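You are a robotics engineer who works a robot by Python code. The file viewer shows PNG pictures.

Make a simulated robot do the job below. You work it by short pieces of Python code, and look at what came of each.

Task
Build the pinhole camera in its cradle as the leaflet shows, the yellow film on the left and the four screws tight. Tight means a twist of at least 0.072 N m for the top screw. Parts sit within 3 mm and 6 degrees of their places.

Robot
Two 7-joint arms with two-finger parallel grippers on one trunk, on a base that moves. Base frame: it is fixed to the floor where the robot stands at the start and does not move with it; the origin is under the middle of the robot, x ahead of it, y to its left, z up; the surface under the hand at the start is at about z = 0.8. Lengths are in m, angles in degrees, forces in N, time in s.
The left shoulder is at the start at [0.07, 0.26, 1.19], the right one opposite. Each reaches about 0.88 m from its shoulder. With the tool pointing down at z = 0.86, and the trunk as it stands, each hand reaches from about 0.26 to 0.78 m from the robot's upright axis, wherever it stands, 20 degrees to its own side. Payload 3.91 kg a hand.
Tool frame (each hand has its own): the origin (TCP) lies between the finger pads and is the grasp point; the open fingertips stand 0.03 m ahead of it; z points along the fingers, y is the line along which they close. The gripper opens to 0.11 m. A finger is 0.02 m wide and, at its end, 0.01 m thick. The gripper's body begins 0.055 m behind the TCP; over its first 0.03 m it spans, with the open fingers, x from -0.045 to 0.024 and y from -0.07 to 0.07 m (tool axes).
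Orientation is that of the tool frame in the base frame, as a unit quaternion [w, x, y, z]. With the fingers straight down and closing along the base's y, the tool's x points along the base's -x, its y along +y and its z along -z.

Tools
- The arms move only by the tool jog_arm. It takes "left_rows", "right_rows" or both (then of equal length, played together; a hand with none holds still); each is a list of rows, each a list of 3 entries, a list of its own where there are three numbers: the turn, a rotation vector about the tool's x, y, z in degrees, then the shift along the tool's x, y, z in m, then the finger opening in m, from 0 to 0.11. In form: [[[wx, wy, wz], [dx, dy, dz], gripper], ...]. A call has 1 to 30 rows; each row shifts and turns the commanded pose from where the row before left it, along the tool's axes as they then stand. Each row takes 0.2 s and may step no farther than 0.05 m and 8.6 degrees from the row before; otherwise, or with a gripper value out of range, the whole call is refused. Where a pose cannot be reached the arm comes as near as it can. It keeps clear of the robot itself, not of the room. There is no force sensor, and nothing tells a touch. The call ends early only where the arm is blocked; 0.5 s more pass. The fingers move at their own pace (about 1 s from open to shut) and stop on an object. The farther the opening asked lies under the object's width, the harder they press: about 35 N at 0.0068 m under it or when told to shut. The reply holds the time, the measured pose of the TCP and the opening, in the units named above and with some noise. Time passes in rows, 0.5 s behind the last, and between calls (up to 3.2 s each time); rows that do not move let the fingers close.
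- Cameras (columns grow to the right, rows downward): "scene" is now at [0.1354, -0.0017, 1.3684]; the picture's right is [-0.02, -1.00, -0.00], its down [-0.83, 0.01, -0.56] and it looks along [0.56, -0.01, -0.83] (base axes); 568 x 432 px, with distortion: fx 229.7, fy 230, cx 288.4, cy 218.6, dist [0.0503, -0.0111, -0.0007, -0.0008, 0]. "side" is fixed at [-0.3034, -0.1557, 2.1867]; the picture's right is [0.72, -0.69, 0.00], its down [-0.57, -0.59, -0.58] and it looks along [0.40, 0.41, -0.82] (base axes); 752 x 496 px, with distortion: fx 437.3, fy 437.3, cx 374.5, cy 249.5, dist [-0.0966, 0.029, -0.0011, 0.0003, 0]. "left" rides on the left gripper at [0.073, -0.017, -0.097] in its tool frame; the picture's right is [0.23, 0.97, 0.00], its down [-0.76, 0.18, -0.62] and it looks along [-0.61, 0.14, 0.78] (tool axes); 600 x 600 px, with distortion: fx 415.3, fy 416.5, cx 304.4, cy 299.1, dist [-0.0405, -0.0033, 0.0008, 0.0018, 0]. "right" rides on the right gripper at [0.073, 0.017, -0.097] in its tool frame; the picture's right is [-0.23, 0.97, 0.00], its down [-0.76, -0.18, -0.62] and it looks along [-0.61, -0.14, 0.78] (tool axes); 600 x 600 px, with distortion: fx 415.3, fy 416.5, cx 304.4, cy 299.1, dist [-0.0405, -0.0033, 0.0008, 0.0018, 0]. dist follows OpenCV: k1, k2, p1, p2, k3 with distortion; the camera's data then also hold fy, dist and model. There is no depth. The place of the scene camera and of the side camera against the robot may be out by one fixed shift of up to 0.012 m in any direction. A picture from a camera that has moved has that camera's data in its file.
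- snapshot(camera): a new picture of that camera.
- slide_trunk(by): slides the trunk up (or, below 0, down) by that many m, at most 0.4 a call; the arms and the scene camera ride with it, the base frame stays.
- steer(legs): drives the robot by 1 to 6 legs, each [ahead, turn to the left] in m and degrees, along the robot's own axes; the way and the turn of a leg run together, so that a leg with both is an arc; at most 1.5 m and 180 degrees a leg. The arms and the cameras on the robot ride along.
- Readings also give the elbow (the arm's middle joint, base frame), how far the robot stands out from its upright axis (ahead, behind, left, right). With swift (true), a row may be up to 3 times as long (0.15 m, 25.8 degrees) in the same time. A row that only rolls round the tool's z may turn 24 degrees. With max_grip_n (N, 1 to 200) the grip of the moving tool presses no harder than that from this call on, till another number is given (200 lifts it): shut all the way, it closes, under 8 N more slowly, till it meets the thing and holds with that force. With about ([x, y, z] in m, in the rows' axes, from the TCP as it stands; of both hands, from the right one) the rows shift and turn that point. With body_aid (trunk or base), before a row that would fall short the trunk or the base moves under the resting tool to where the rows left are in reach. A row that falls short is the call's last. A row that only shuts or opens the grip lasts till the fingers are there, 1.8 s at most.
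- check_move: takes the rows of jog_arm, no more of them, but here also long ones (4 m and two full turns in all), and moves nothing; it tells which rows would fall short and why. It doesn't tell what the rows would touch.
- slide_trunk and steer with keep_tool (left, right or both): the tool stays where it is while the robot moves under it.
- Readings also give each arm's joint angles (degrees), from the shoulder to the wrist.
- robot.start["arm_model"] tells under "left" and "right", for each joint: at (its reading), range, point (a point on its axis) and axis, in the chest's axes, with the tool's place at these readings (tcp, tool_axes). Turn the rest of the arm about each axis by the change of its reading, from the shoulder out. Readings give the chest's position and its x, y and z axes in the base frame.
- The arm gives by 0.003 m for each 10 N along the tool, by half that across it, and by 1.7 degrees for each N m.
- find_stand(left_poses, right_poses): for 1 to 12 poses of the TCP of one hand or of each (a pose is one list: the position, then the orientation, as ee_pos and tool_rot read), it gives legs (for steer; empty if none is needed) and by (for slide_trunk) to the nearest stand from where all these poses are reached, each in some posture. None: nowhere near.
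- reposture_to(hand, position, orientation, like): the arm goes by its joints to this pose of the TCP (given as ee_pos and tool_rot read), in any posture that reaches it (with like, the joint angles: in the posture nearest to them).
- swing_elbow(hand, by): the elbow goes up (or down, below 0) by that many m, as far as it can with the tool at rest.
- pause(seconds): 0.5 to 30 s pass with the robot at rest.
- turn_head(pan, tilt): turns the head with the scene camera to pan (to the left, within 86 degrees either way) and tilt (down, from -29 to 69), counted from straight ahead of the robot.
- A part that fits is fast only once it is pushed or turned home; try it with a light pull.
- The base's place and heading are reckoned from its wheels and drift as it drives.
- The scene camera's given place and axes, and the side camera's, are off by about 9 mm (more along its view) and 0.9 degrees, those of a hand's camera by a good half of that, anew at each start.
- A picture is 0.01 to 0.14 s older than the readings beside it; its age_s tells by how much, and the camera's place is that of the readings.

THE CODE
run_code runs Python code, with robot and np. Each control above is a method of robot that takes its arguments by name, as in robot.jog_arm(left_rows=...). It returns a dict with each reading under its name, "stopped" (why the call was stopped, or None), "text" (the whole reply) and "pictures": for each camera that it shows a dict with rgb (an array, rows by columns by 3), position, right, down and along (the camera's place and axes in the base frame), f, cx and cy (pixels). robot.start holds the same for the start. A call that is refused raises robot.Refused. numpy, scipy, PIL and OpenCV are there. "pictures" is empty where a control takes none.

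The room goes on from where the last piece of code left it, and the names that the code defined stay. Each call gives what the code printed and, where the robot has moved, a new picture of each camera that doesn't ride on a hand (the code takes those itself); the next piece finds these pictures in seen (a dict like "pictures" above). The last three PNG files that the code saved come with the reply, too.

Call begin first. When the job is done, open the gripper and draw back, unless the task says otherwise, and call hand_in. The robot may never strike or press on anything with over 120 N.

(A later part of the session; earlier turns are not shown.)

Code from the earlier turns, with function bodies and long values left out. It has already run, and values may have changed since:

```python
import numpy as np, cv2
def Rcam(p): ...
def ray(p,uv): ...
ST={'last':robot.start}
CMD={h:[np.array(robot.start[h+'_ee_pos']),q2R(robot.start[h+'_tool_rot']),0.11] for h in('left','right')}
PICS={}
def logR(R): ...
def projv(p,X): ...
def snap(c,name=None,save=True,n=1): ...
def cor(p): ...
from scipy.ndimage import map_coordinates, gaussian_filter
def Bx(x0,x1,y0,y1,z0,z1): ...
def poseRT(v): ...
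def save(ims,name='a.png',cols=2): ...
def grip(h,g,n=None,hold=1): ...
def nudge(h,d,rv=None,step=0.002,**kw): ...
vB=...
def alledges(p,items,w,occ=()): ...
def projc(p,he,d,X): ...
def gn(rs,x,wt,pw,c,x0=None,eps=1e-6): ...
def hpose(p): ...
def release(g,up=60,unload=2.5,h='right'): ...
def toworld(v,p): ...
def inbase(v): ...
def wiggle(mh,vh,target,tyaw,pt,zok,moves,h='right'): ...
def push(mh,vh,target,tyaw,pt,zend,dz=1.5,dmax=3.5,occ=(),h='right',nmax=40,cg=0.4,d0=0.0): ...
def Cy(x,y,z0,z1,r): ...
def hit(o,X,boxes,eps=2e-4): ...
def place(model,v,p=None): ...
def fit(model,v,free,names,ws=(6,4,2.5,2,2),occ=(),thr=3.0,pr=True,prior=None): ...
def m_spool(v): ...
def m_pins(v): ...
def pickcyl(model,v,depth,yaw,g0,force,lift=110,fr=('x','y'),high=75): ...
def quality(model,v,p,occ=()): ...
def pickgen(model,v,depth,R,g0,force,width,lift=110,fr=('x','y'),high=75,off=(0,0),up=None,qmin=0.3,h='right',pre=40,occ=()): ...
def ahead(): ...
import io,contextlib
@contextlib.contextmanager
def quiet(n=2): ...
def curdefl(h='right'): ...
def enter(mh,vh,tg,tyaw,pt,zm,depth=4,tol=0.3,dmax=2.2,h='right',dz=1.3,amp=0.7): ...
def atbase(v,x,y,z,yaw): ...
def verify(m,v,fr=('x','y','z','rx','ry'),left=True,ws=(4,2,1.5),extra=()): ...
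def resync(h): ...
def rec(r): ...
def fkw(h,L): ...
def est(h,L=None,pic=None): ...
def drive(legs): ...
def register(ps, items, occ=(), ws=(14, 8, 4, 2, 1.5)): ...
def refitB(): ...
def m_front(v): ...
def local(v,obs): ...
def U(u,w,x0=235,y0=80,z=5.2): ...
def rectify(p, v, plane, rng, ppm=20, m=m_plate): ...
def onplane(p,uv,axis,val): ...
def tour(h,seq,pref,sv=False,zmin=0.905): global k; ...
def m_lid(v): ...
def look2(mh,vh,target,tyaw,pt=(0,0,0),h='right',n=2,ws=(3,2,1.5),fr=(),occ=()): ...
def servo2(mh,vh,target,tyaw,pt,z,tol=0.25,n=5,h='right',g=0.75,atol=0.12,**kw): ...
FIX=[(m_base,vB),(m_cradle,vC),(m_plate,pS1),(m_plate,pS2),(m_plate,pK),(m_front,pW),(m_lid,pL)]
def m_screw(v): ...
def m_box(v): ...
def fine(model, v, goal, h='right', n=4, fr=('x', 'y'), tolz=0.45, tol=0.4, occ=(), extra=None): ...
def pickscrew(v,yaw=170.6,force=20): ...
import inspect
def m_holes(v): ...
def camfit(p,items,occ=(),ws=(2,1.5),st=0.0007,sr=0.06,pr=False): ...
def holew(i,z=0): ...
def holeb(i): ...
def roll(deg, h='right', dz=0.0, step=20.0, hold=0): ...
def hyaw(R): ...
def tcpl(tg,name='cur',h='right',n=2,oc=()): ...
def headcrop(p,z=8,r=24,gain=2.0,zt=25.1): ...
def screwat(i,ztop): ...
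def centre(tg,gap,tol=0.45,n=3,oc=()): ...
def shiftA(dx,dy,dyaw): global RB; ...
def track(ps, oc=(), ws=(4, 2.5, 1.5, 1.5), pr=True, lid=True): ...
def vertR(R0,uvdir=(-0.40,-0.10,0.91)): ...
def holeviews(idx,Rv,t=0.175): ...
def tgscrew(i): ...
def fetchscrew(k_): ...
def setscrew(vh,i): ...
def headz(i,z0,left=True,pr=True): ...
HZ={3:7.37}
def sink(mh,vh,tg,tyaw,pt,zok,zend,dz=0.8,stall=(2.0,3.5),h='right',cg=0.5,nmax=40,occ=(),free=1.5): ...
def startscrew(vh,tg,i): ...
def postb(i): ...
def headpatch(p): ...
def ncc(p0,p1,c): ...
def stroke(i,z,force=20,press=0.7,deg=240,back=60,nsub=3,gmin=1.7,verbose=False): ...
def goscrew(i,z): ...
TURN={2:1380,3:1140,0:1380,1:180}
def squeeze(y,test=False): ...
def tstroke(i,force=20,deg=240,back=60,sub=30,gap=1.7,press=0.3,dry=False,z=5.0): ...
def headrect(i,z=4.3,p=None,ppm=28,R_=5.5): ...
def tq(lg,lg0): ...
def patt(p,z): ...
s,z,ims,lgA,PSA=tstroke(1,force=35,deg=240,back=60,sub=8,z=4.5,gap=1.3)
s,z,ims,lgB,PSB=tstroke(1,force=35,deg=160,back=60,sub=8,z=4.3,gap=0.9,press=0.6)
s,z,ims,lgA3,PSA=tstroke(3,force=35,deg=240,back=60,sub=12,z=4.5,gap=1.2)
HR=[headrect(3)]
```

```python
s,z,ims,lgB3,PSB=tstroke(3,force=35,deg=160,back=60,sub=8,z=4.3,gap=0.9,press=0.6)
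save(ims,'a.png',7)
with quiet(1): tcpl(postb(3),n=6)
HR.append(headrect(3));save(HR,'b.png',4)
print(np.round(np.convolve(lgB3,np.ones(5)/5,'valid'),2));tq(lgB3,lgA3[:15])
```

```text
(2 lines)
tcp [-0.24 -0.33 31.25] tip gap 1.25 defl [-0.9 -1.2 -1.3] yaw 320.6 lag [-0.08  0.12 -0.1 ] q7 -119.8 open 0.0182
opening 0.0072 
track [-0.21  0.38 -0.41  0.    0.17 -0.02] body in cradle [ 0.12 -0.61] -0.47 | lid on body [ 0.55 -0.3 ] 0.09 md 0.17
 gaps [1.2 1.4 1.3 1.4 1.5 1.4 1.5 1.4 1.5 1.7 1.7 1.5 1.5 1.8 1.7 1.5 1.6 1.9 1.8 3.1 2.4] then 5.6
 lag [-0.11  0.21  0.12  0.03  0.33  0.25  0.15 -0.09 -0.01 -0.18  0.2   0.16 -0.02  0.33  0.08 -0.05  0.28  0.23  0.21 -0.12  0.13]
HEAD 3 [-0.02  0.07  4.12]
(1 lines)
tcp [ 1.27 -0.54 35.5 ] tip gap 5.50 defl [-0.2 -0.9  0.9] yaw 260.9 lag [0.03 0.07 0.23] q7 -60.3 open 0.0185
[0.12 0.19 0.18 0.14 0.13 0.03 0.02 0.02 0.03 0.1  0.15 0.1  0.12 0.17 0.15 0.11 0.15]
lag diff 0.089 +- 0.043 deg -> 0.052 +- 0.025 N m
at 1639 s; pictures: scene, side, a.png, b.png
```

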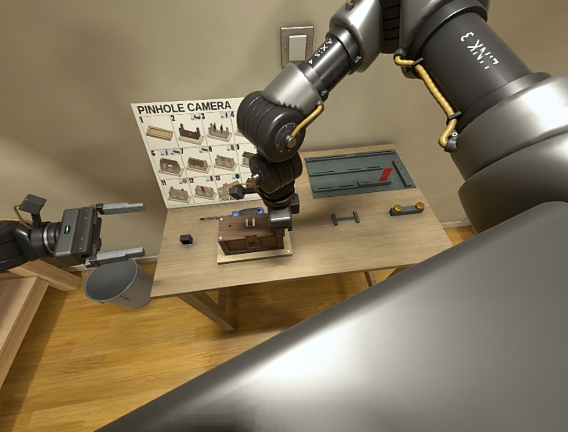

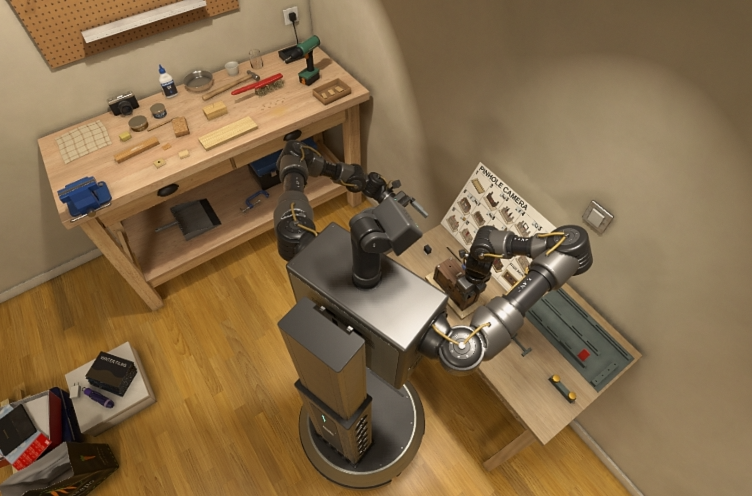

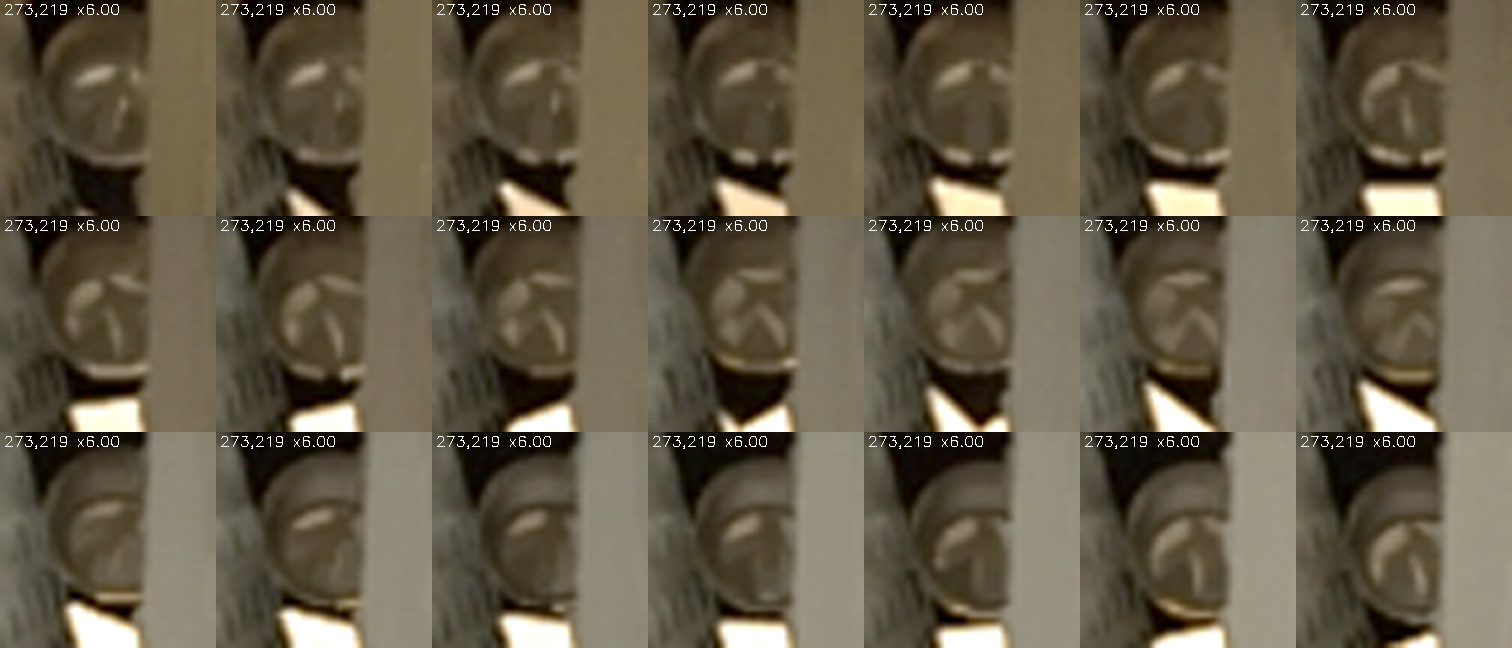

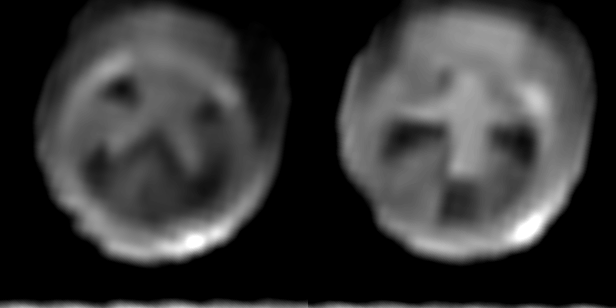

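```python
def relpose(p0,p1):
    # motion of the hand from picture p0 to p1, from the same edges under the same loose prior
    camfit(p0,FIX);base=p0['d'].copy();p1['tp']=p0['tp'];out=[]
    pri=np.r_[[1/0.003]*3,[1/np.radians(1.0)]*3]
    g=[cv2.GaussianBlur(cv2.cvtColor(p['rgb'],cv2.COLOR_RGB2GRAY),(0,0),0.8) for p in(p0,p1)]
    pc=cor(p0);X,tg_,nn,wt=alledges(p0,FIX,1.5,())
    uv0=projv(pc,X);ok=(wt>0.5)&(np.abs(uv0-[300,235]).max(1)>55)
    X,uv0,nn=X[ok],uv0[ok],nn[ok];s_=np.arange(-3,3.01,0.5);tt=np.c_[-nn[:,1],nn[:,0]]
    def prof(im,uv): 
        Q=uv[:,None]+s_[None,:,None]*nn[:,None];return sum(map_coordinates(im.astype(float),[Q[...,1]+a*tt[:,1:2],Q[...,0]+a*tt[:,0:1]],order=3,mode='nearest') for a in(-1,0,1))/3
    A=prof(g[0],uv0);dA=np.gradient(A,0.5,axis=1);d=base.copy()
    for it in range(7):
        uv=projc(p0,None,d,X);B_=prof(g[1],uv);r=(B_-B_.mean(1,keepdims=True))-(A-A.mean(1,keepdims=True));dAc=dA-dA.mean(1,keepdims=True)
        off=np.clip(-(r*dAc).sum(1)/((dAc**2).sum(1)+1e-3),-2,2);w_=np.minimum((dAc**2).sum(1)/600,1);T=uv+off[:,None]*nn
        dd,sd_,md=gn(lambda x:((projc(p0,None,base+x,X)-T)*nn).sum(1),d-base,w_*16,pri,0.6 if it<3 else 0.2);d=base+dd
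    P0,R0=hpose(p0);p0['d']=d;P1,R1=hpose(p0);p0['d']=base
    return R0.T@(P1-P0)*1000,np.degrees(logR(R0.T@R1)),md,len(X)
def spring(i,n=6,deg=7,force=35,gap=1.0,press=0.0):
    tg=postb(i);out=[]
    for j in range(n):
        with quiet(0) if False else contextlib.redirect_stdout(io.StringIO()):
            e=centre(tg,gap,tol=0.5,n=3);g=grip('right',0.0,force,hold=1)
            if press: nudge('right',[0,0,-press])
            roll(deg,step=deg/2)
            p0=snap('right','s0',save=False,n=3);grip('right',0.0125);p1=snap('right','s1',save=False,n=3)
            if press: nudge('right',[0,0,press])
        t,r,md,m=relpose(p0,p1);out.append(np.r_[t,r]);print('gap %.1f'%(e[2]-30),'shift',np.round(t,2),'turn',np.round(r,3),'md %.2f n %d'%(md,m),'-> %.3f N m'%(r[2]/1.7))
    o=np.array(out);print('mean %.3f N m, se %.3f'%(o[:,5].mean()/1.7,o[:,5].std(ddof=1)/1.7/np.sqrt(n)));return o
roll(-25)
o3=spring(3,8)
nudge('right',[0,0,2]);grip('right',0.018);roll(-(56-25))
with quiet(1): tcpl(postb(3),n=6)
HR.append(headrect(3));save(HR,'b.png',4)
```

```text
gap 0.6 shift [-0.69 -1.03  1.01] turn [-0.239 -0.066  0.852] md 0.10 n 619 -> 0.501 N m
gap 1.2 shift [0.15 0.18 0.16] turn [ 0.027 -0.022  0.148] md 0.06 n 384 -> 0.087 N m
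gap 1.3 shift [ 0.03 -0.14  0.77] turn [ 0.035 -0.024  0.134] md 0.04 n 347 -> 0.079 N m
gap 1.0 shift [0.15 0.13 0.16] turn [-0.007  0.02   0.1  ] md 0.08 n 280 -> 0.059 N m
gap 0.7 shift [ 0.07 -0.05  0.17] turn [-0.017  0.077  0.382] md 0.05 n 254 -> 0.225 N m
gap 1.0 shift [0.13 0.08 0.17] turn [-0.094  0.057  0.069] md 0.04 n 272 -> 0.040 N m
gap 1.0 shift [0.26 0.04 0.15] turn [ 0.024 -0.056 -0.036] md 0.05 n 327 -> -0.021 N m
gap 1.1 shift [-0.12 -0.04  0.49] turn [-0.093 -0.004  0.168] md 0.04 n 356 -> 0.099 N m
mean 0.134 N m, se 0.058
opening 0.0184 
(1 lines)
tcp [-0.16  0.33 31.86] tip gap 1.86 defl [ 0.   0.1 -1.1] yaw 260.8 lag [0.01 0.19 0.11] q7 -60.1 open 0.0184
at 1671 s; pictures: scene, side, b.png
```

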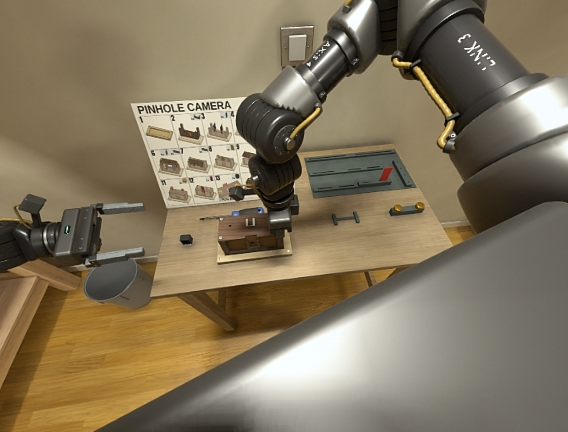

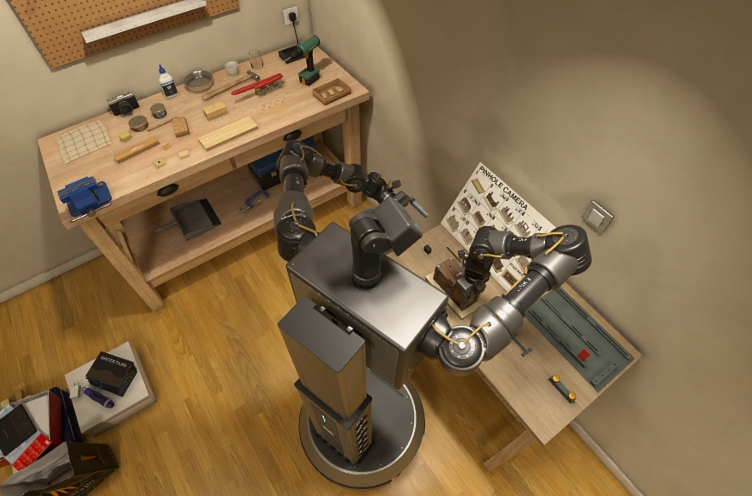

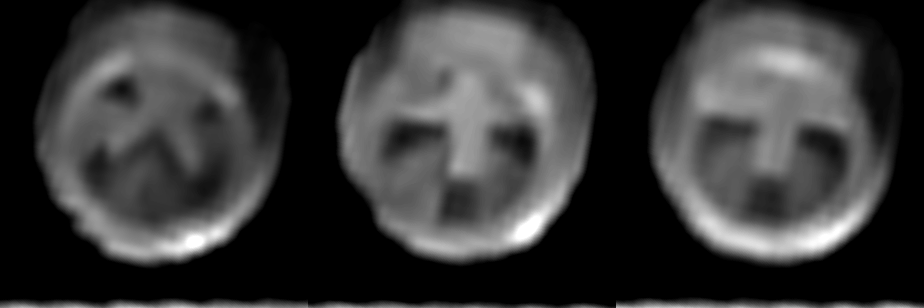

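```python
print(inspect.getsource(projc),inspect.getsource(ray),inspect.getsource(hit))
def tablepts(p):
    pc=cor(p);o=np.array(pc['position']);g=np.mgrid[-300:300:1.0,-300:300:1.0].reshape(2,-1).T
    Xb=np.c_[g,np.full(len(g),-23.4)];t,R=poseRT(vB);X=Xb/1000@R.T+t
    ok=(Xb[:,0]>TAB[0])&(Xb[:,0]<TAB[1])&(Xb[:,1]<TAB[2])&((X-o)@np.array(pc['along'])>0.08)
    X=X[ok];Y=(X-o)@Rcam(pc);X=X[np.abs(Y[:,:2]/Y[:,2:]).max(1)<0.8];uv=projv(pc,X)
    ok=(uv.min(1)>8)&(uv[:,0]<590)&(uv[:,1]<400-uv[:,0]*0.15)&~((uv[:,0]>170)&(uv[:,0]<400)&(uv[:,1]>185))
    X=X[ok];ok=~hit((o-t)@R,(X-t)@R,[Bx(-44,44,-92,92,-5,90)/1000,Bx(-62,62,-108,108,-25,3)/1000]);return X[ok]
TAB=(-110,130,230)
def relpose2(p0,p1,show=False):
    camfit(p0,FIX);base=p0['d'].copy();X=tablepts(p0)
    def hp(p):
        g=np.log(cv2.cvtColor(p['rgb'],cv2.COLOR_RGB2GRAY).astype(np.float32)+8);return cv2.GaussianBlur(g,(0,0),0.9)-cv2.GaussianBlur(g,(0,0),3.5)
    A,B_=hp(p0),hp(p1);uv0=projc(p0,None,base,X);S=lambda im,uv:map_coordinates(im,[uv[:,1],uv[:,0]],order=3,mode='nearest')
    a=S(A,uv0);gx=S(np.gradient(A,axis=1),uv0);gy=S(np.gradient(A,axis=0),uv0)
    J=np.array([((projc(p0,None,base+1e-5*e,X)-uv0)/1e-5*np.c_[gx,gy]).sum(1) for e in np.eye(6)]).T;d=np.zeros(6);gm=np.hypot(gx,gy)
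    for it in range(25):
        r=S(B_,projc(p0,None,base+d,X))-a;sg=1.5*np.median(np.abs(r));w=1/(1+(r/(2*sg+0.3*gm))**2)/(1+(gm/0.02)**2)
        H=J.T@(J*w[:,None])/sg**2/12+np.diag(np.r_[[1/0.001**2]*3,[1/np.radians(0.3)**2]*3]);st=np.linalg.solve(H,J.T@(w*r)/sg**2/12+np.r_[[1/0.001**2]*3,[1/np.radians(0.3)**2]*3]*d);d-=st
        if np.abs(st).max()<2e-6: break
    P0,R0=hpose(p0);p0['d']=base+d;P1,R1=hpose(p0);p0['d']=base
    if show:
        im=p0['rgb'].copy();im[uv0[::7,1].astype(int),uv0[::7,0].astype(int)]=(0,255,0);save([im,np.repeat(np.clip(A*1500+128,0,255).astype(np.uint8)[...,None],3,2)])
    return R0.T@(P1-P0)*1000,np.degrees(logR(R0.T@R1)),float(np.degrees(np.sqrt(np.linalg.inv(H)[5,5]))),len(X)
print(relpose2(PICS['s0'],PICS['s1'],True))
for _ in range(4):
    r=robot.snapshot(camera='right');print(r['time'] if 'time' in r else None,r.get('right_joint angles'),r.get('right_tool_rot'),np.round(r['pictures']['right']['right'],4))
```

```text
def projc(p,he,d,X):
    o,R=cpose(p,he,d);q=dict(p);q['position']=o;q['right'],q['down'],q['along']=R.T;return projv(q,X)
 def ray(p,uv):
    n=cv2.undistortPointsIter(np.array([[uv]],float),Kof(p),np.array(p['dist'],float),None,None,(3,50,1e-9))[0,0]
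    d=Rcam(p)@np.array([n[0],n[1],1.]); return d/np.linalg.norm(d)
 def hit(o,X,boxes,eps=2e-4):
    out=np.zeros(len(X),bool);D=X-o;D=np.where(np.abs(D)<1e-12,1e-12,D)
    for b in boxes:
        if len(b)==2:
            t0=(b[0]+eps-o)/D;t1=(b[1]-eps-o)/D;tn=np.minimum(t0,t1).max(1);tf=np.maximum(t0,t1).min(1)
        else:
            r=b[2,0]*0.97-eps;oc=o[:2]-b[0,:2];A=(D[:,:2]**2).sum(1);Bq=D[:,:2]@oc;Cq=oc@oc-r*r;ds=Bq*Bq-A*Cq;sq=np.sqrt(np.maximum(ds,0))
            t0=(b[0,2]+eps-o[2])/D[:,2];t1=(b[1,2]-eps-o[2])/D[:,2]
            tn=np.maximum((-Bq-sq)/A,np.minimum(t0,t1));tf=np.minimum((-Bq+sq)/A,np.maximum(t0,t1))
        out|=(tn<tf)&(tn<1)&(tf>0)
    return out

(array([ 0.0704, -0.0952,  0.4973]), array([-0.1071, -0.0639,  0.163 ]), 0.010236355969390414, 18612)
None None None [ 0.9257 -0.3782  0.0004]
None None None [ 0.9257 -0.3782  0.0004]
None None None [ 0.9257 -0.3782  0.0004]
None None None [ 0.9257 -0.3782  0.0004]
at 1671 s; pictures: a.png
```

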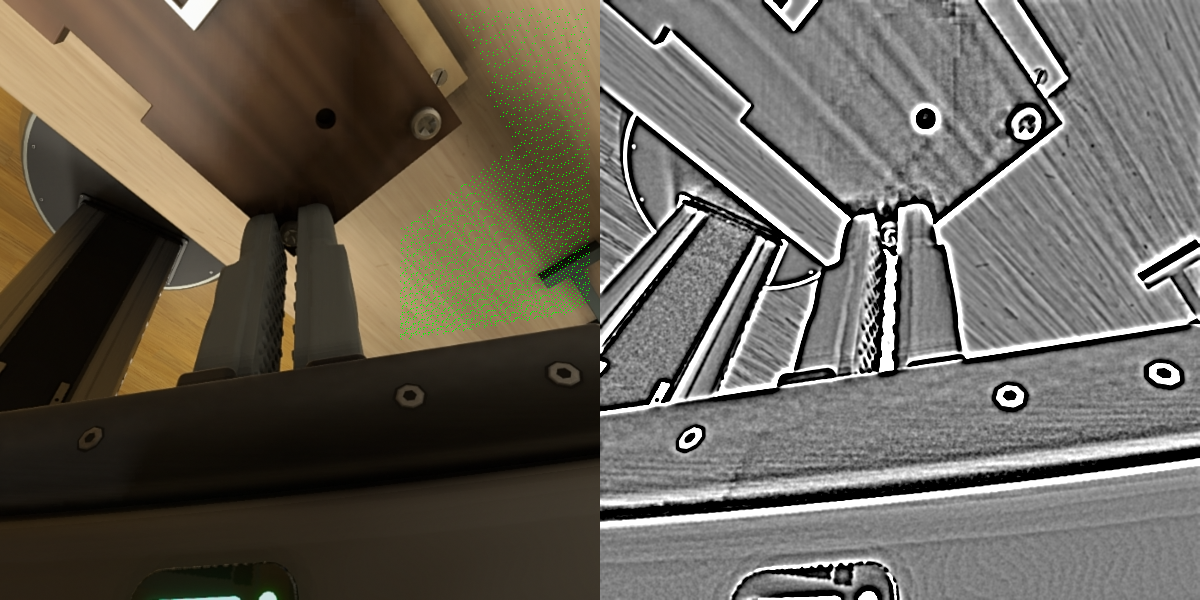

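```python
def spring(i,degs,force=35,gap=1.0,press=0.0,nrow=2):
    tg=postb(i);out=[]
    for deg in degs:
        with contextlib.redirect_stdout(io.StringIO()):
            e=centre(tg,gap,tol=0.45,n=3);g=grip('right',0.0,force,hold=1)
            if press: nudge('right',[0,0,-press])
            if deg: roll(deg,step=deg/nrow)
            p0=snap('right','s0',save=False,n=3);grip('right',0.0125);p1=snap('right','s1',save=False,n=3)
            if press: nudge('right',[0,0,press])
        t,r,sd,m=relpose2(p0,p1);out.append(np.r_[deg,t,r]);print('deg',deg,'gap %.1f open %.4f'%(e[2]-30,g),'shift',np.round(t,2),'turn',np.round(r,3),'sd %.3f'%sd,'-> %.3f N m'%(r[2]/1.7))
    o=np.array(out);m=o[:,0]>0
    if m.sum()>1: print('mean %.3f N m, se %.3f, median %.3f'%(o[m,6].mean()/1.7,o[m,6].std(ddof=1)/1.7/np.sqrt(m.sum()),np.median(o[m,6])/1.7))
    return o
o3=spring(3,[0,0,0,6,6,6,6,6,6,6,6,6,6],gap=1.0)
nudge('right',[0,0,2]);grip('right',0.018);roll(-60)
with quiet(1): tcpl(postb(3),n=6)
HR.append(headrect(3));save(HR,'b.png',4)
```

```text
deg 0 gap 1.5 open 0.0072 shift [0.15 0.13 0.13] turn [ 0.016 -0.012 -0.004] sd 0.010 -> -0.002 N m
deg 0 gap 1.3 open 0.0073 shift [ 0.27 -0.12  0.1 ] turn [-0.034  0.15   0.012] sd 0.012 -> 0.007 N m
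deg 0 gap 1.1 open 0.0074 shift [0.2  0.23 0.2 ] turn [ 0.002 -0.03   0.003] sd 0.011 -> 0.002 N m
deg 6 gap 0.7 open 0.0076 shift [0.13 0.05 0.22] turn [-0.022  0.003  0.524] sd 0.011 -> 0.308 N m
deg 6 gap 0.5 open 0.0077 shift [0.27 0.09 0.04] turn [0.034 0.471 0.082] sd 0.012 -> 0.048 N m
deg 6 gap 0.5 open 0.0077 shift [-0.55  0.16 -0.02] turn [ 0.024 -0.128  0.137] sd 0.010 -> 0.080 N m
deg 6 gap 1.1 open 0.0075 shift [-0.17  0.18  0.31] turn [-0.028 -0.055  0.562] sd 0.013 -> 0.331 N m
deg 6 gap 1.4 open 0.0074 shift [0.17 0.08 0.17] turn [ 0.027 -0.019  0.075] sd 0.009 -> 0.044 N m
deg 6 gap 0.8 open 0.0075 shift [ 0.34 -0.14  0.28] turn [-0.056 -0.047  0.541] sd 0.012 -> 0.318 N m
deg 6 gap 1.0 open 0.0074 shift [0.3  0.01 0.28] turn [-0.027 -0.05   0.317] sd 0.010 -> 0.186 N m
deg 6 gap 1.0 open 0.0074 shift [-0.47  0.52  0.2 ] turn [ 0.003 -0.036  0.221] sd 0.011 -> 0.130 N m
deg 6 gap 1.0 open 0.0074 shift [0.31 0.07 0.72] turn [-0.008 -0.017  0.093] sd 0.010 -> 0.055 N m
deg 6 gap 1.6 open 0.0069 shift [0.16 0.11 0.19] turn [-0.005 -0.006  0.043] sd 0.010 -> 0.025 N m
mean 0.153 N m, se 0.039, median 0.105
opening 0.0182 
(1 lines)
tcp [-0.28  0.09 33.44] tip gap 3.44 defl [ 0.4  0.1 -0.7] yaw 260.7 lag [ 0.03 -0.09  0.03] q7 -60.0 open 0.0182
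at 1713 s; pictures: scene, side, b.png
```

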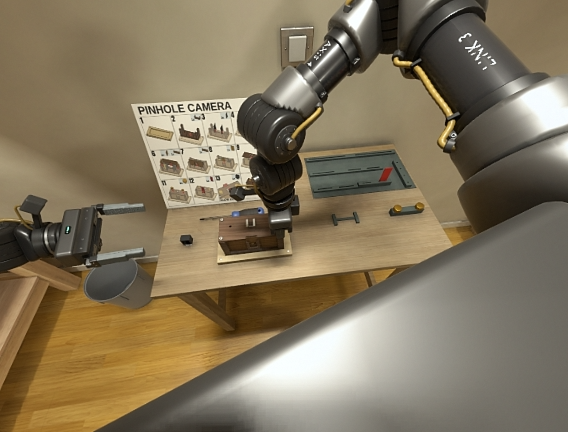

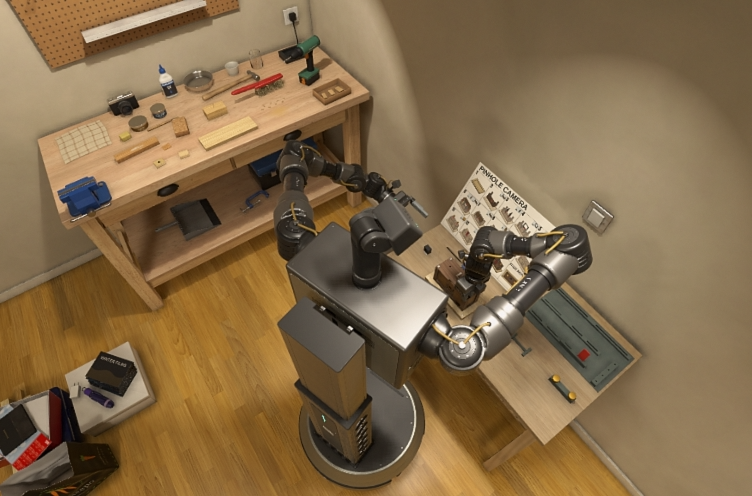

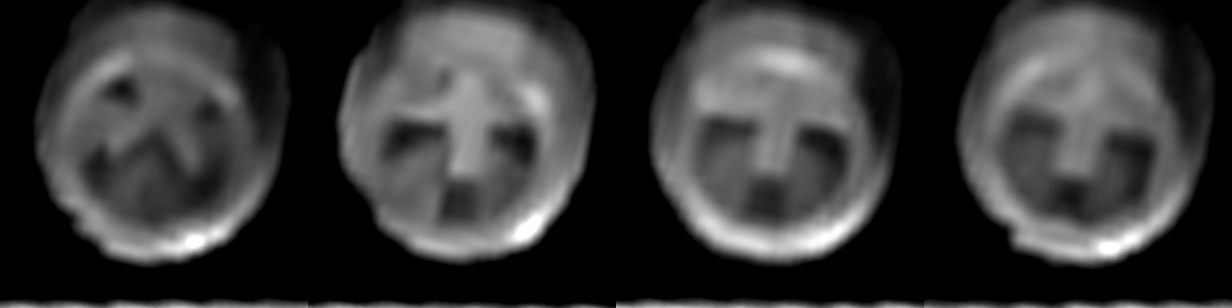

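```python
for j in range(8):
    with contextlib.redirect_stdout(io.StringIO()):
        grip('right',0.0145);roll(6,step=3);p0=snap('right','s0',save=False,n=3);grip('right',0.019);p1=snap('right','s1',save=False,n=3)
    t,r,sd,m=relpose2(p0,p1);print('free: shift',np.round(t,2),'turn',np.round(r,3),'-> %.3f N m'%(r[2]/1.7),p0.get('age_s'),p1.get('age_s'))
roll(-48)
```

```text
free: shift [-0.65  0.2   0.16] turn [ 0.052 -0.037  0.09 ] -> 0.053 N m 0.032 0.048
free: shift [-0.03  0.21  0.18] turn [0.016 0.001 0.048] -> 0.028 N m 0.046 0.045
free: shift [-0.22  0.22  0.07] turn [ 0.024 -0.05   0.157] -> 0.093 N m 0.043 0.042
free: shift [-0.12  0.38 -0.73] turn [-0.019 -0.086  0.041] -> 0.024 N m 0.023 0.039
free: shift [ 0.27  0.   -0.05] turn [-0.007 -0.026  0.165] -> 0.097 N m 0.053 0.036
free: shift [0.05 0.36 0.17] turn [ 0.039  0.013 -0.015] -> -0.009 N m 0.05 0.032
free: shift [ 0.4  -0.1  -0.28] turn [ 0.029  0.025 -0.01 ] -> -0.006 N m 0.047 0.029
free: shift [ 0.22 -0.05 -0.83] turn [0.26  0.389 0.011] -> 0.007 N m 0.027 0.026
at 1733 s; pictures: scene, side
```

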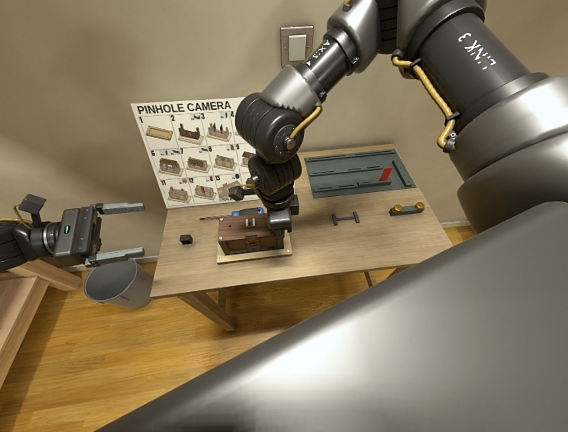

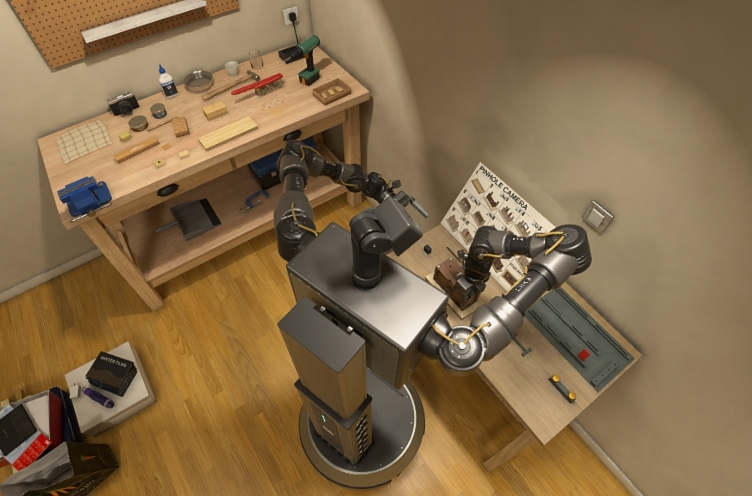

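```python
def spring(i,degs,force=35,gap=1.0,nrow=2,free=False):
    tg=postb(i);out=[]
    for deg in degs:
        with contextlib.redirect_stdout(io.StringIO()):
            if free: e=np.array([0,0,33.]);g=grip('right',0.0145)
            else: e=centre(tg,gap,tol=0.45,n=3);g=grip('right',0.0,force,hold=1)
            roll(deg,step=deg/nrow);grip('right',CMD['right'][2],hold=1)
            p0=snap('right','s0',save=False,n=2);grip('right',0.019 if free else 0.0125);p1=snap('right','s1',save=False,n=2)
        t,r,sd,m=relpose2(p0,p1);out.append(np.r_[deg,t,r,sd,e[2]-30])
    o=np.array(out);print('free' if free else 'screw %d'%i,'N m:',np.round(o[:,6]/1.7,3),'| mean %.3f max %.3f | sd deg %.3f | gaps'%(o[:,6].mean()/1.7,o[:,6].max()/1.7,o[:,7].max()),np.round(o[:,8],1))
    return o
of=spring(3,[6]*8,free=True);roll(-48)
o3=spring(3,[6]*10,gap=1.0)
nudge('right',[0,0,2]);grip('right',0.018);roll(-60)
with quiet(1): tcpl(postb(3),n=6)
HR.append(headrect(3));save(HR,'b.png',5)
```

```text
free N m: [-0.008  0.002  0.148 -0.005  0.283  0.003 -0.004 -0.001] | mean 0.052 max 0.283 | sd deg 0.013 | gaps [3. 3. 3. 3. 3. 3. 3. 3.]
screw 3 N m: [ 0.023  0.159 -0.     0.1    0.29  -0.009  0.001 -0.005  0.291  0.302] | mean 0.115 max 0.302 | sd deg 0.014 | gaps [ 1.3  1.2 -0.1  0.6  1.3  1.2  0.9  1.   1.1  1.1]
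opening 0.0183 
(1 lines)
tcp [-0.69 -0.57 33.36] tip gap 3.36 defl [-1.  -0.6  0.1] yaw 260.9 lag [0.25 0.07 0.21] q7 -59.8 open 0.0183
at 1799 s; pictures: scene, side, b.png
```

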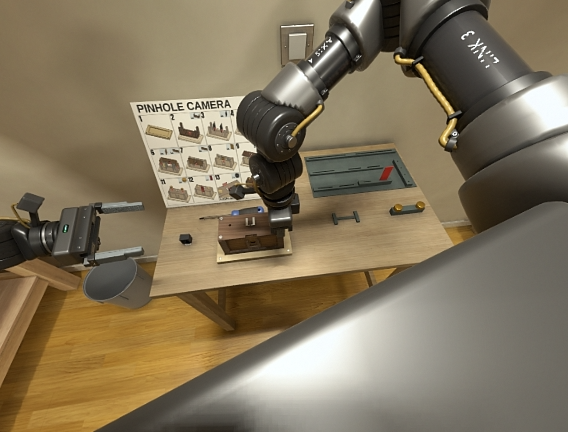

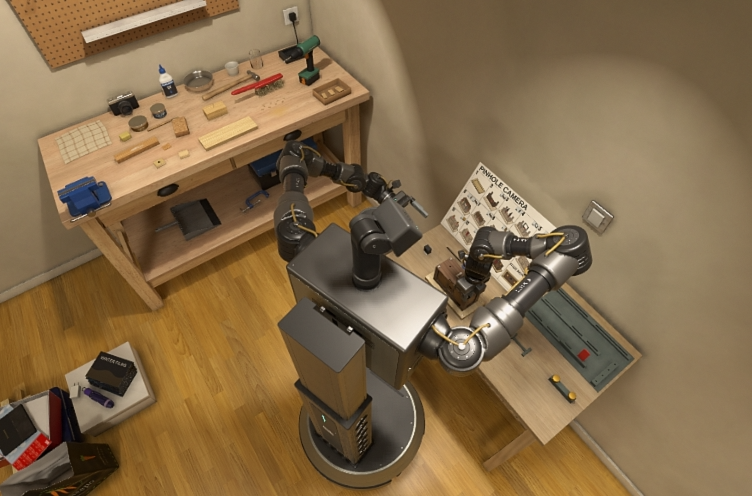

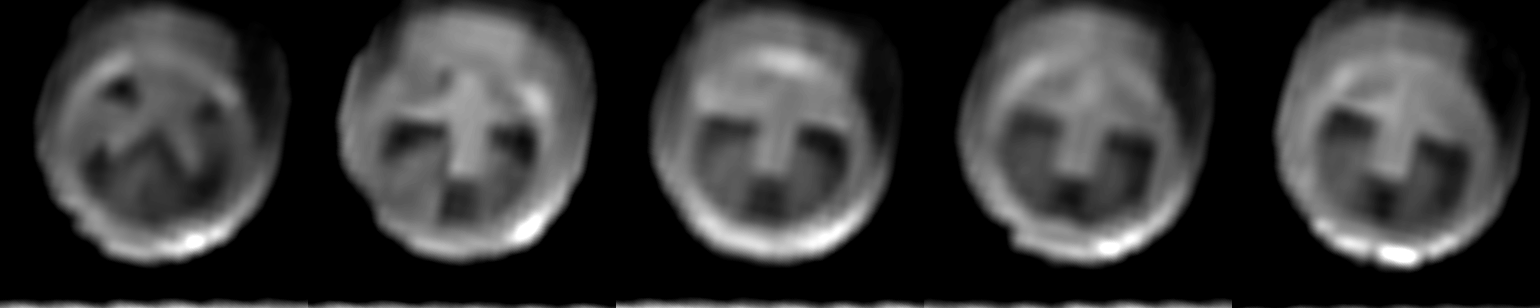

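```python
tg=postb(3)
with quiet(1): e=centre(tg,1.7,tol=0.4,n=6)
grip('right',0.0,35,hold=2);e0=tcpl(tg);d0=curdefl()[2];tot=0
for j in range(9):
    nudge('right',[0,0,-1.4],step=0.0007);tot+=1.4;e=tcpl(tg)
    if e[2]-30<0.45: break
print('force about %.0f N, slid %.2f mm'%((curdefl()[2]-d0)/0.3,e0[2]-e[2]))
nudge('right',[0,0,tot],step=0.002);tcpl(tg);grip('right',0.018);nudge('right',[0,0,2]);tcpl(tg)
```

```text
(3 lines)
tcp [-0.37 -0.33 32.06] tip gap 2.06 defl [-1.3 -1.   0. ] yaw 260.7 lag [0.25 0.07 0.02] q7 -59.8 open 0.0183
opening 0.0074 
tcp [ 0.04 -0.15 31.65] tip gap 1.65 defl [-0.9 -0.8 -0.4] yaw 260.8 lag [0.35 0.1  0.1 ] q7 -59.8 open 0.0074
tcp [ 0.04 -0.14 31.65] tip gap 1.65 defl [-0.9 -0.8  1. ] yaw 260.8 lag [0.34 0.1  0.11] q7 -59.9 open 0.0074
tcp [ 0.04 -0.16 31.63] tip gap 1.63 defl [-0.9 -0.8  2.4] yaw 260.8 lag [0.36 0.1  0.12] q7 -60.0 open 0.0074
tcp [ 0.   -0.11 31.75] tip gap 1.75 defl [-1.  -0.8  3.9] yaw 260.8 lag [0.41 0.08 0.11] q7 -59.8 open 0.0074
tcp [ 0.05 -0.09 31.67] tip gap 1.67 defl [-0.9 -0.7  5.3] yaw 260.8 lag [0.26 0.08 0.14] q7 -60.0 open 0.0074
tcp [ 0.08  0.09 30.99] tip gap 0.99 defl [-0.9 -0.6  6. ] yaw 260.8 lag [0.19 0.19 0.16] q7 -60.2 open 0.0074
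tcp [ 0.1   0.04 30.91] tip gap 0.91 defl [-0.9 -0.6  7.3] yaw 260.9 lag [0.2  0.17 0.19] q7 -60.3 open 0.0074
tcp [ 0.06  0.02 30.88] tip gap 0.88 defl [-0.9 -0.6  8.7] yaw 260.8 lag [0.21 0.02 0.13] q7 -60.3 open 0.0074
tcp [ 0.09  0.   30.72] tip gap 0.72 defl [-0.9 -0.6  9.9] yaw 260.8 lag [0.24 0.04 0.13] q7 -60.3 open 0.0074
tcp [ 1.64  0.11 30.86] tip gap 0.86 defl [ 0.7 -0.5 11.4] yaw 260.8 lag [0.29 0.05 0.12] q7 -60.3 open 0.0074
force about 39 N, slid 0.79 mm
tcp [-0.09  0.39 31.14] tip gap 1.14 defl [-1.1 -0.3 -0.9] yaw 260.8 lag [-0.    0.05  0.1 ] q7 -59.9 open 0.0074
opening 0.0183 
tcp [ 0.26  0.75 33.77] tip gap 3.77 defl [-0.7  0.1 -0.3] yaw 260.8 lag [-0.06  0.04  0.14] q7 -60.0 open 0.0183
at 1809 s; pictures: scene, side
```

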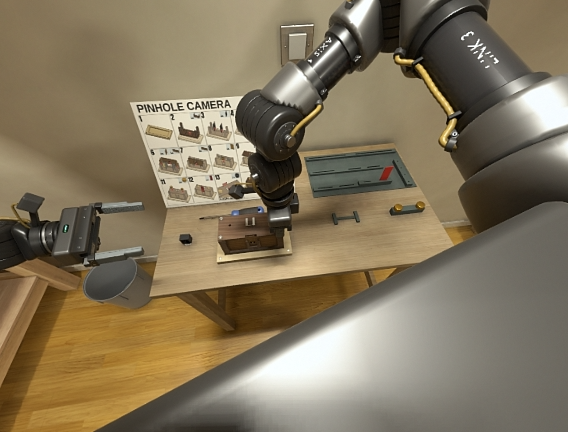

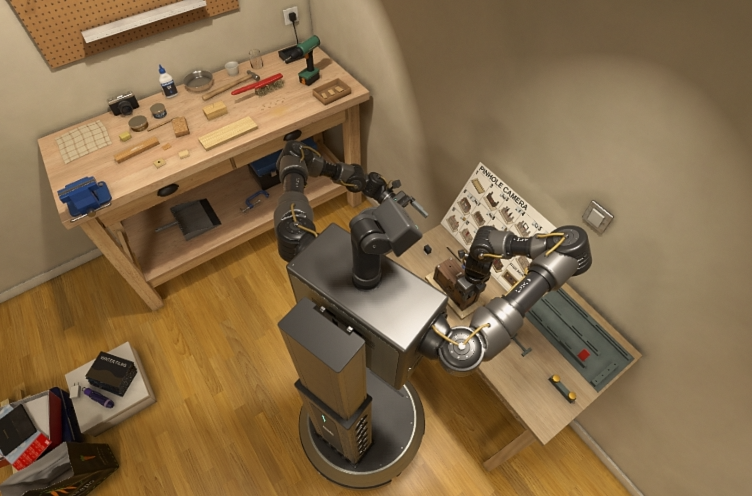

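```python
def sliptest(i,force,gap=2.0,n=7,dz=1.0):
    tg=postb(i)
    with quiet(1): e=centre(tg,gap,tol=0.35,n=6)
    grip('right',0.0,force,hold=3);o=[];tot=0
    with contextlib.redirect_stdout(io.StringIO()):
        e0=tcpl(tg);p0=PICS['cur'];d0=curdefl()[2];ims=[headcrop('cur',z=6,r=18,zt=27.5)]
        for j in range(n):
            nudge('right',[0,0,-dz],step=0.0005);tot+=dz;e=tcpl(tg);o.append([(curdefl()[2]-d0)/0.3,e[2]-30,ST['last']['right_opening']*1000]);ims.append(headcrop('cur',z=6,r=18,zt=27.5))
        nudge('right',[0,0,tot],step=0.002);grip('right',0.018);nudge('right',[0,0,2]);tcpl(tg)
    o=np.array(o);print('grip',force,'start gap %.2f'%(e0[2]-30));print(' F  ',np.round(o[:,0]));print(' gap',np.round(o[:,1],2));print(' opn',o[:,2]);return ims
ims=sliptest(3,10,n=9);save(ims,'a.png',5)
```

```text
(4 lines)
tcp [ 0.35 -0.01 31.86] tip gap 1.86 defl [-0.5 -0.2  0.2] yaw 260.8 lag [-0.09  0.06  0.14] q7 -60.1 open 0.0183
opening 0.0074 
grip 10 start gap 1.69
 F   [ 3.  7. 10. 12. 15. 18. 21. 24. 28.]
 gap [1.72 1.7  1.7  1.41 1.12 1.08 1.06 1.   0.95]
 opn [7.4 7.4 7.5 7.4 7.4 7.4 7.4 7.4 7.4]
at 1820 s; pictures: scene, side, a.png
```

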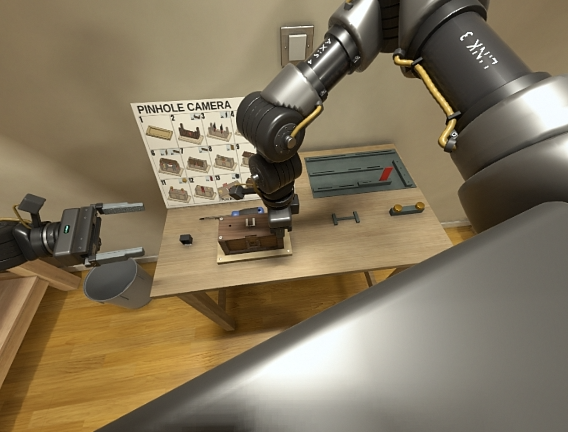

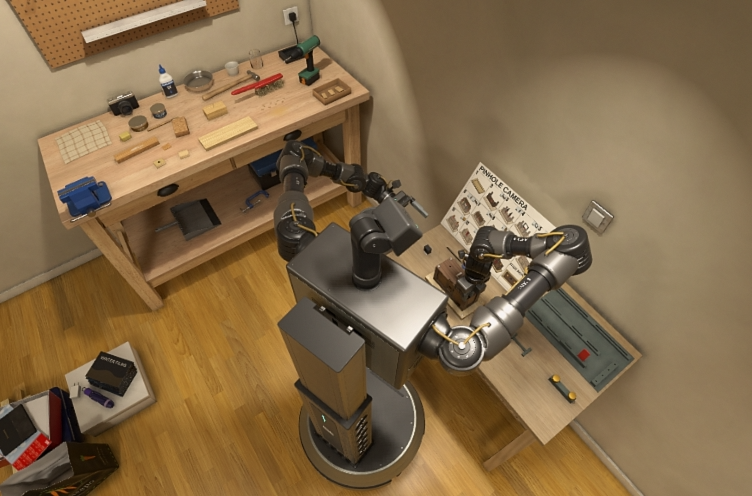

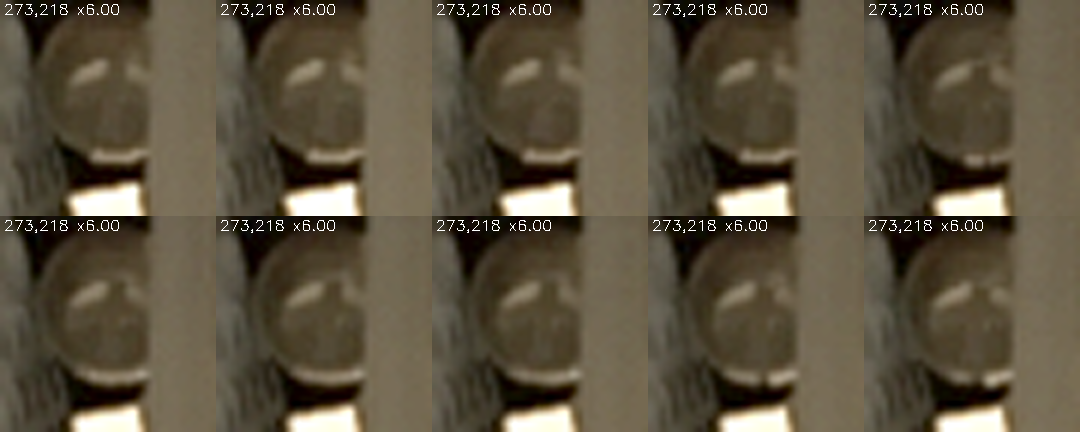

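```python
s,HZ[0]=goscrew(0,5.5)
s,HZ[0],ims=stroke(0,HZ[0],gmin=2.0);TURN[0]+=240
with quiet(1): tcpl(postb(0),n=6)
HR0=[headrect(0,4.8)]
s,z,ims,lg,PS=tstroke(0,force=3,deg=240,back=60,sub=15,z=4.6,gap=1.7,press=0)
with quiet(1): tcpl(postb(0),n=6)
HR0.append(headrect(0,4.4));save(ims,'a.png',6);save(HR0,'b.png',5)
```

```text
(3 lines)
tcp [ 0.1  -0.85 39.91] tip gap 9.91 defl [ 0.1 -1.5 -0.7] yaw 260.3 lag [-0.01 -0.25 -0.26] q7 -70.2 open 0.0185
(1 lines)
tcp [-0.67  0.2  36.8 ] tip gap 6.80 defl [-0.6 -0.4  1.2] yaw 260.3 lag [ 0.   -0.28 -0.24] q7 -70.2 open 0.0185
HEAD 0 [0.04 0.2  5.31]
(3 lines)
tcp [-0.09  0.46 32.02] tip gap 2.02 defl [-0.1 -0.1  0.3] yaw 320.5 lag [ 0.13  0.16 -0.01] q7 -126.6 open 0.0185
opening 0.0079 
track [ 0.4   0.01  0.3  -0.15 -0.27 -0.18] body in cradle [ 0.51 -0.53] -0.17 | lid on body [ 0.45 -0.59] -0.10 md 0.23
 gaps [2.2 2.  2.4 1.4] then 4.3 ncc [0.94 0.95 0.94]
HEAD 0 [0.09 0.15 4.78]
(1 lines)
tcp [ 0.09  0.15 34.37] tip gap 4.37 defl [ 0.1 -0.2  0.8] yaw 260.6 lag [0.06 0.17 0.07] q7 -66.3 open 0.0178
(7 lines)
tcp [-0.4   0.15 31.7 ] tip gap 1.70 defl [-0.6 -0.4  1.3] yaw 320.6 lag [0.13 0.1  0.04] q7 -126.0 open 0.0178
opening 0.0084 
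track [0.31 1.21 0.1  0.03 0.03 0.02] body in cradle [0.62 0.71] -0.07 | lid on body [ 0.47 -0.56] -0.07 md 0.23
 gaps [1.2 0.7 0.7 1.2 1.5 1.  0.6 0.4 0.8 1.2 1.1 0.4 0.7 0.6 0.5 0.3 0.5] then 3.6
 lag [ 0.07  0.04  0.18 -0.26 -0.16 -0.13  0.06 -0.35  0.15 -0.05 -0.19 -0.28 -0.21 -0.22 -0.18 -0.13 -0.02]
HEAD 0 [0.11 0.18 4.47]
(1 lines)
tcp [ 1.16 -1.23 33.2 ] tip gap 3.20 defl [ 0.9 -0.5  0.7] yaw 260.5 lag [ 0.18  0.02 -0.03] q7 -66.4 open 0.018
at 1860 s; pictures: scene, side, a.png, b.png
```

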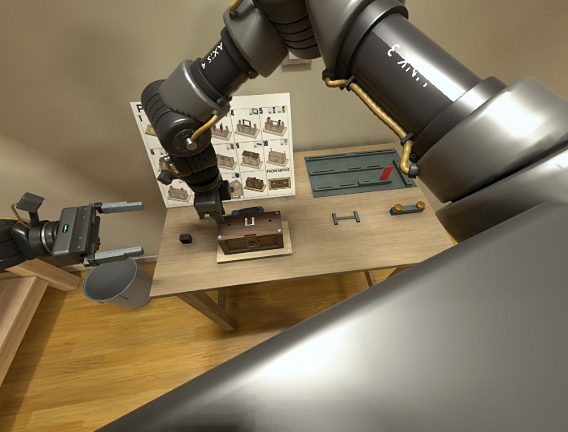

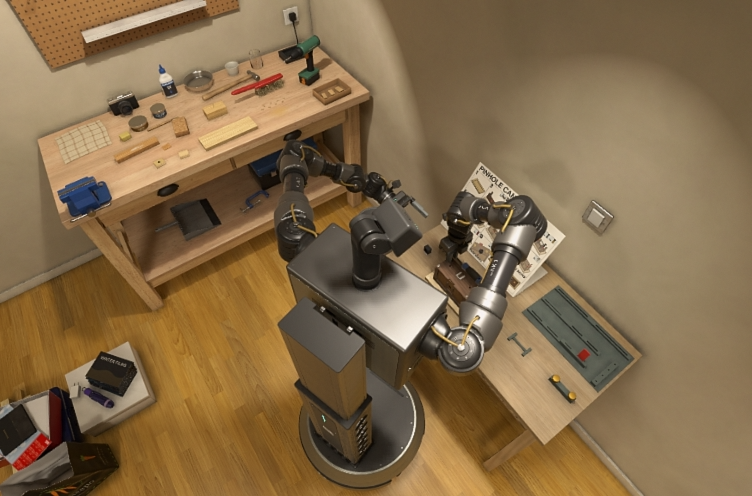

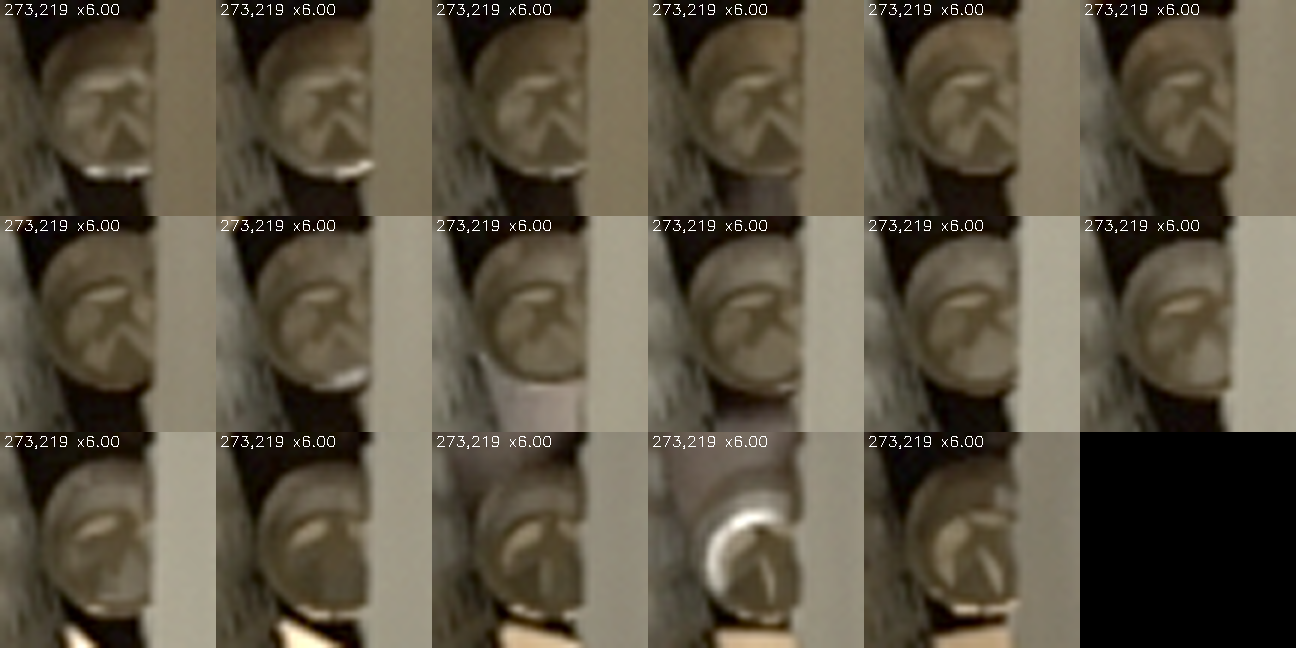

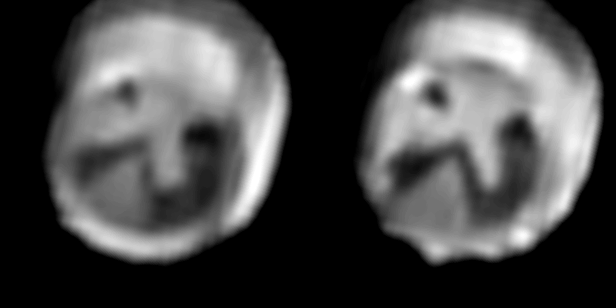

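```python
IM=[]
for F in (10,20,35):
    s,z,ims,lg,PS=tstroke(0,force=F,deg=150,back=60,sub=15,z=4.4,gap=1.3,press=0)
    with quiet(1): tcpl(postb(0),n=6)
    HR0.append(headrect(0,4.4));IM+=[cv2.resize(i_,None,fx=0.7,fy=0.7) for i_ in ims]
save(IM,'a.png',11);save(HR0,'b.png',5)
```

```text
(5 lines)
tcp [ 0.22 -0.08 31.34] tip gap 1.34 defl [ 0.3 -1.1 -0. ] yaw 320.7 lag [0.13 0.08 0.17] q7 -126.6 open 0.018
opening 0.0075 
track [-0.53 -0.06  0.29 -0.09  0.01 -0.05] body in cradle [0.11 0.56] 0.22 | lid on body [ 0.38 -0.57] -0.12 md 0.22
 gaps [1.3 1.4 1.4 1.3 1.3 1.2 1.2 0.8 0.6 0.8 1.4] then 4.2
 lag [ 0.08 -0.03 -0.01 -0.01 -0.1  -0.07  0.09  0.06 -0.19 -0.17 -0.18]
HEAD 0 [0.16 0.14 4.46]
(1 lines)
tcp [ 1.04  0.63 34.21] tip gap 4.21 defl [ 0.2 -0.4  0.8] yaw 260.7 lag [0.15 0.03 0.19] q7 -68.4 open 0.0177
(7 lines)
tcp [ 0.14  0.1  30.72] tip gap 0.72 defl [-0.   0.2  0.4] yaw 320.4 lag [ 0.02  0.08 -0.11] q7 -126.1 open 0.0177
opening 0.0081 
track [-0.22  0.02 -0.17 -0.1   0.15 -0.28] body in cradle [-0.11  0.54] 0.05 | lid on body [ 0.26 -0.44] -0.40 md 0.22
 gaps [ 0.8  0.2  0.   0.1  1.1  0.6  0.6  0.2 -0.5 -0.2  0.1] then 2.6
 lag [-0.12 -0.13 -0.17 -0.12 -0.33 -0.09 -0.14  0.09 -0.19 -0.09 -0.23]
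HEAD 0 [0.11 0.1  4.18]
(1 lines)
tcp [-0.89 -0.21 32.48] tip gap 2.48 defl [-1.  -0.2  0.1] yaw 260.9 lag [0.32 0.01 0.33] q7 -69.1 open 0.018
(7 lines)
tcp [ 0.49  0.37 30.54] tip gap 0.54 defl [ 0.6 -0.3 -0.8] yaw 320.4 lag [ 0.17  0.11 -0.1 ] q7 -125.5 open 0.018
opening 0.008 
track [ 0.74  0.02 -0.11  0.15 -0.14  0.25] body in cradle [0.62 0.69] -0.07 | lid on body [ 0.43 -0.55] -0.15 md 0.24
 gaps [0.7 0.6 0.6 1.1 1.8 1.1 1.5 1.1 1.5 1.7 1. ] then 3.5
 lag [-0.17 -0.03  0.19  0.18  0.12 -0.12 -0.03  0.07  0.25 -0.06  0.05]
HEAD 0 [0.09 0.06 4.06]
(1 lines)
tcp [-1.79  0.81 33.03] tip gap 3.03 defl [-0.8  0.3 -0.4] yaw 260.6 lag [0.2  0.08 0.05] q7 -68.7 open 0.0185
at 1902 s; pictures: scene, side, a.png, b.png
```

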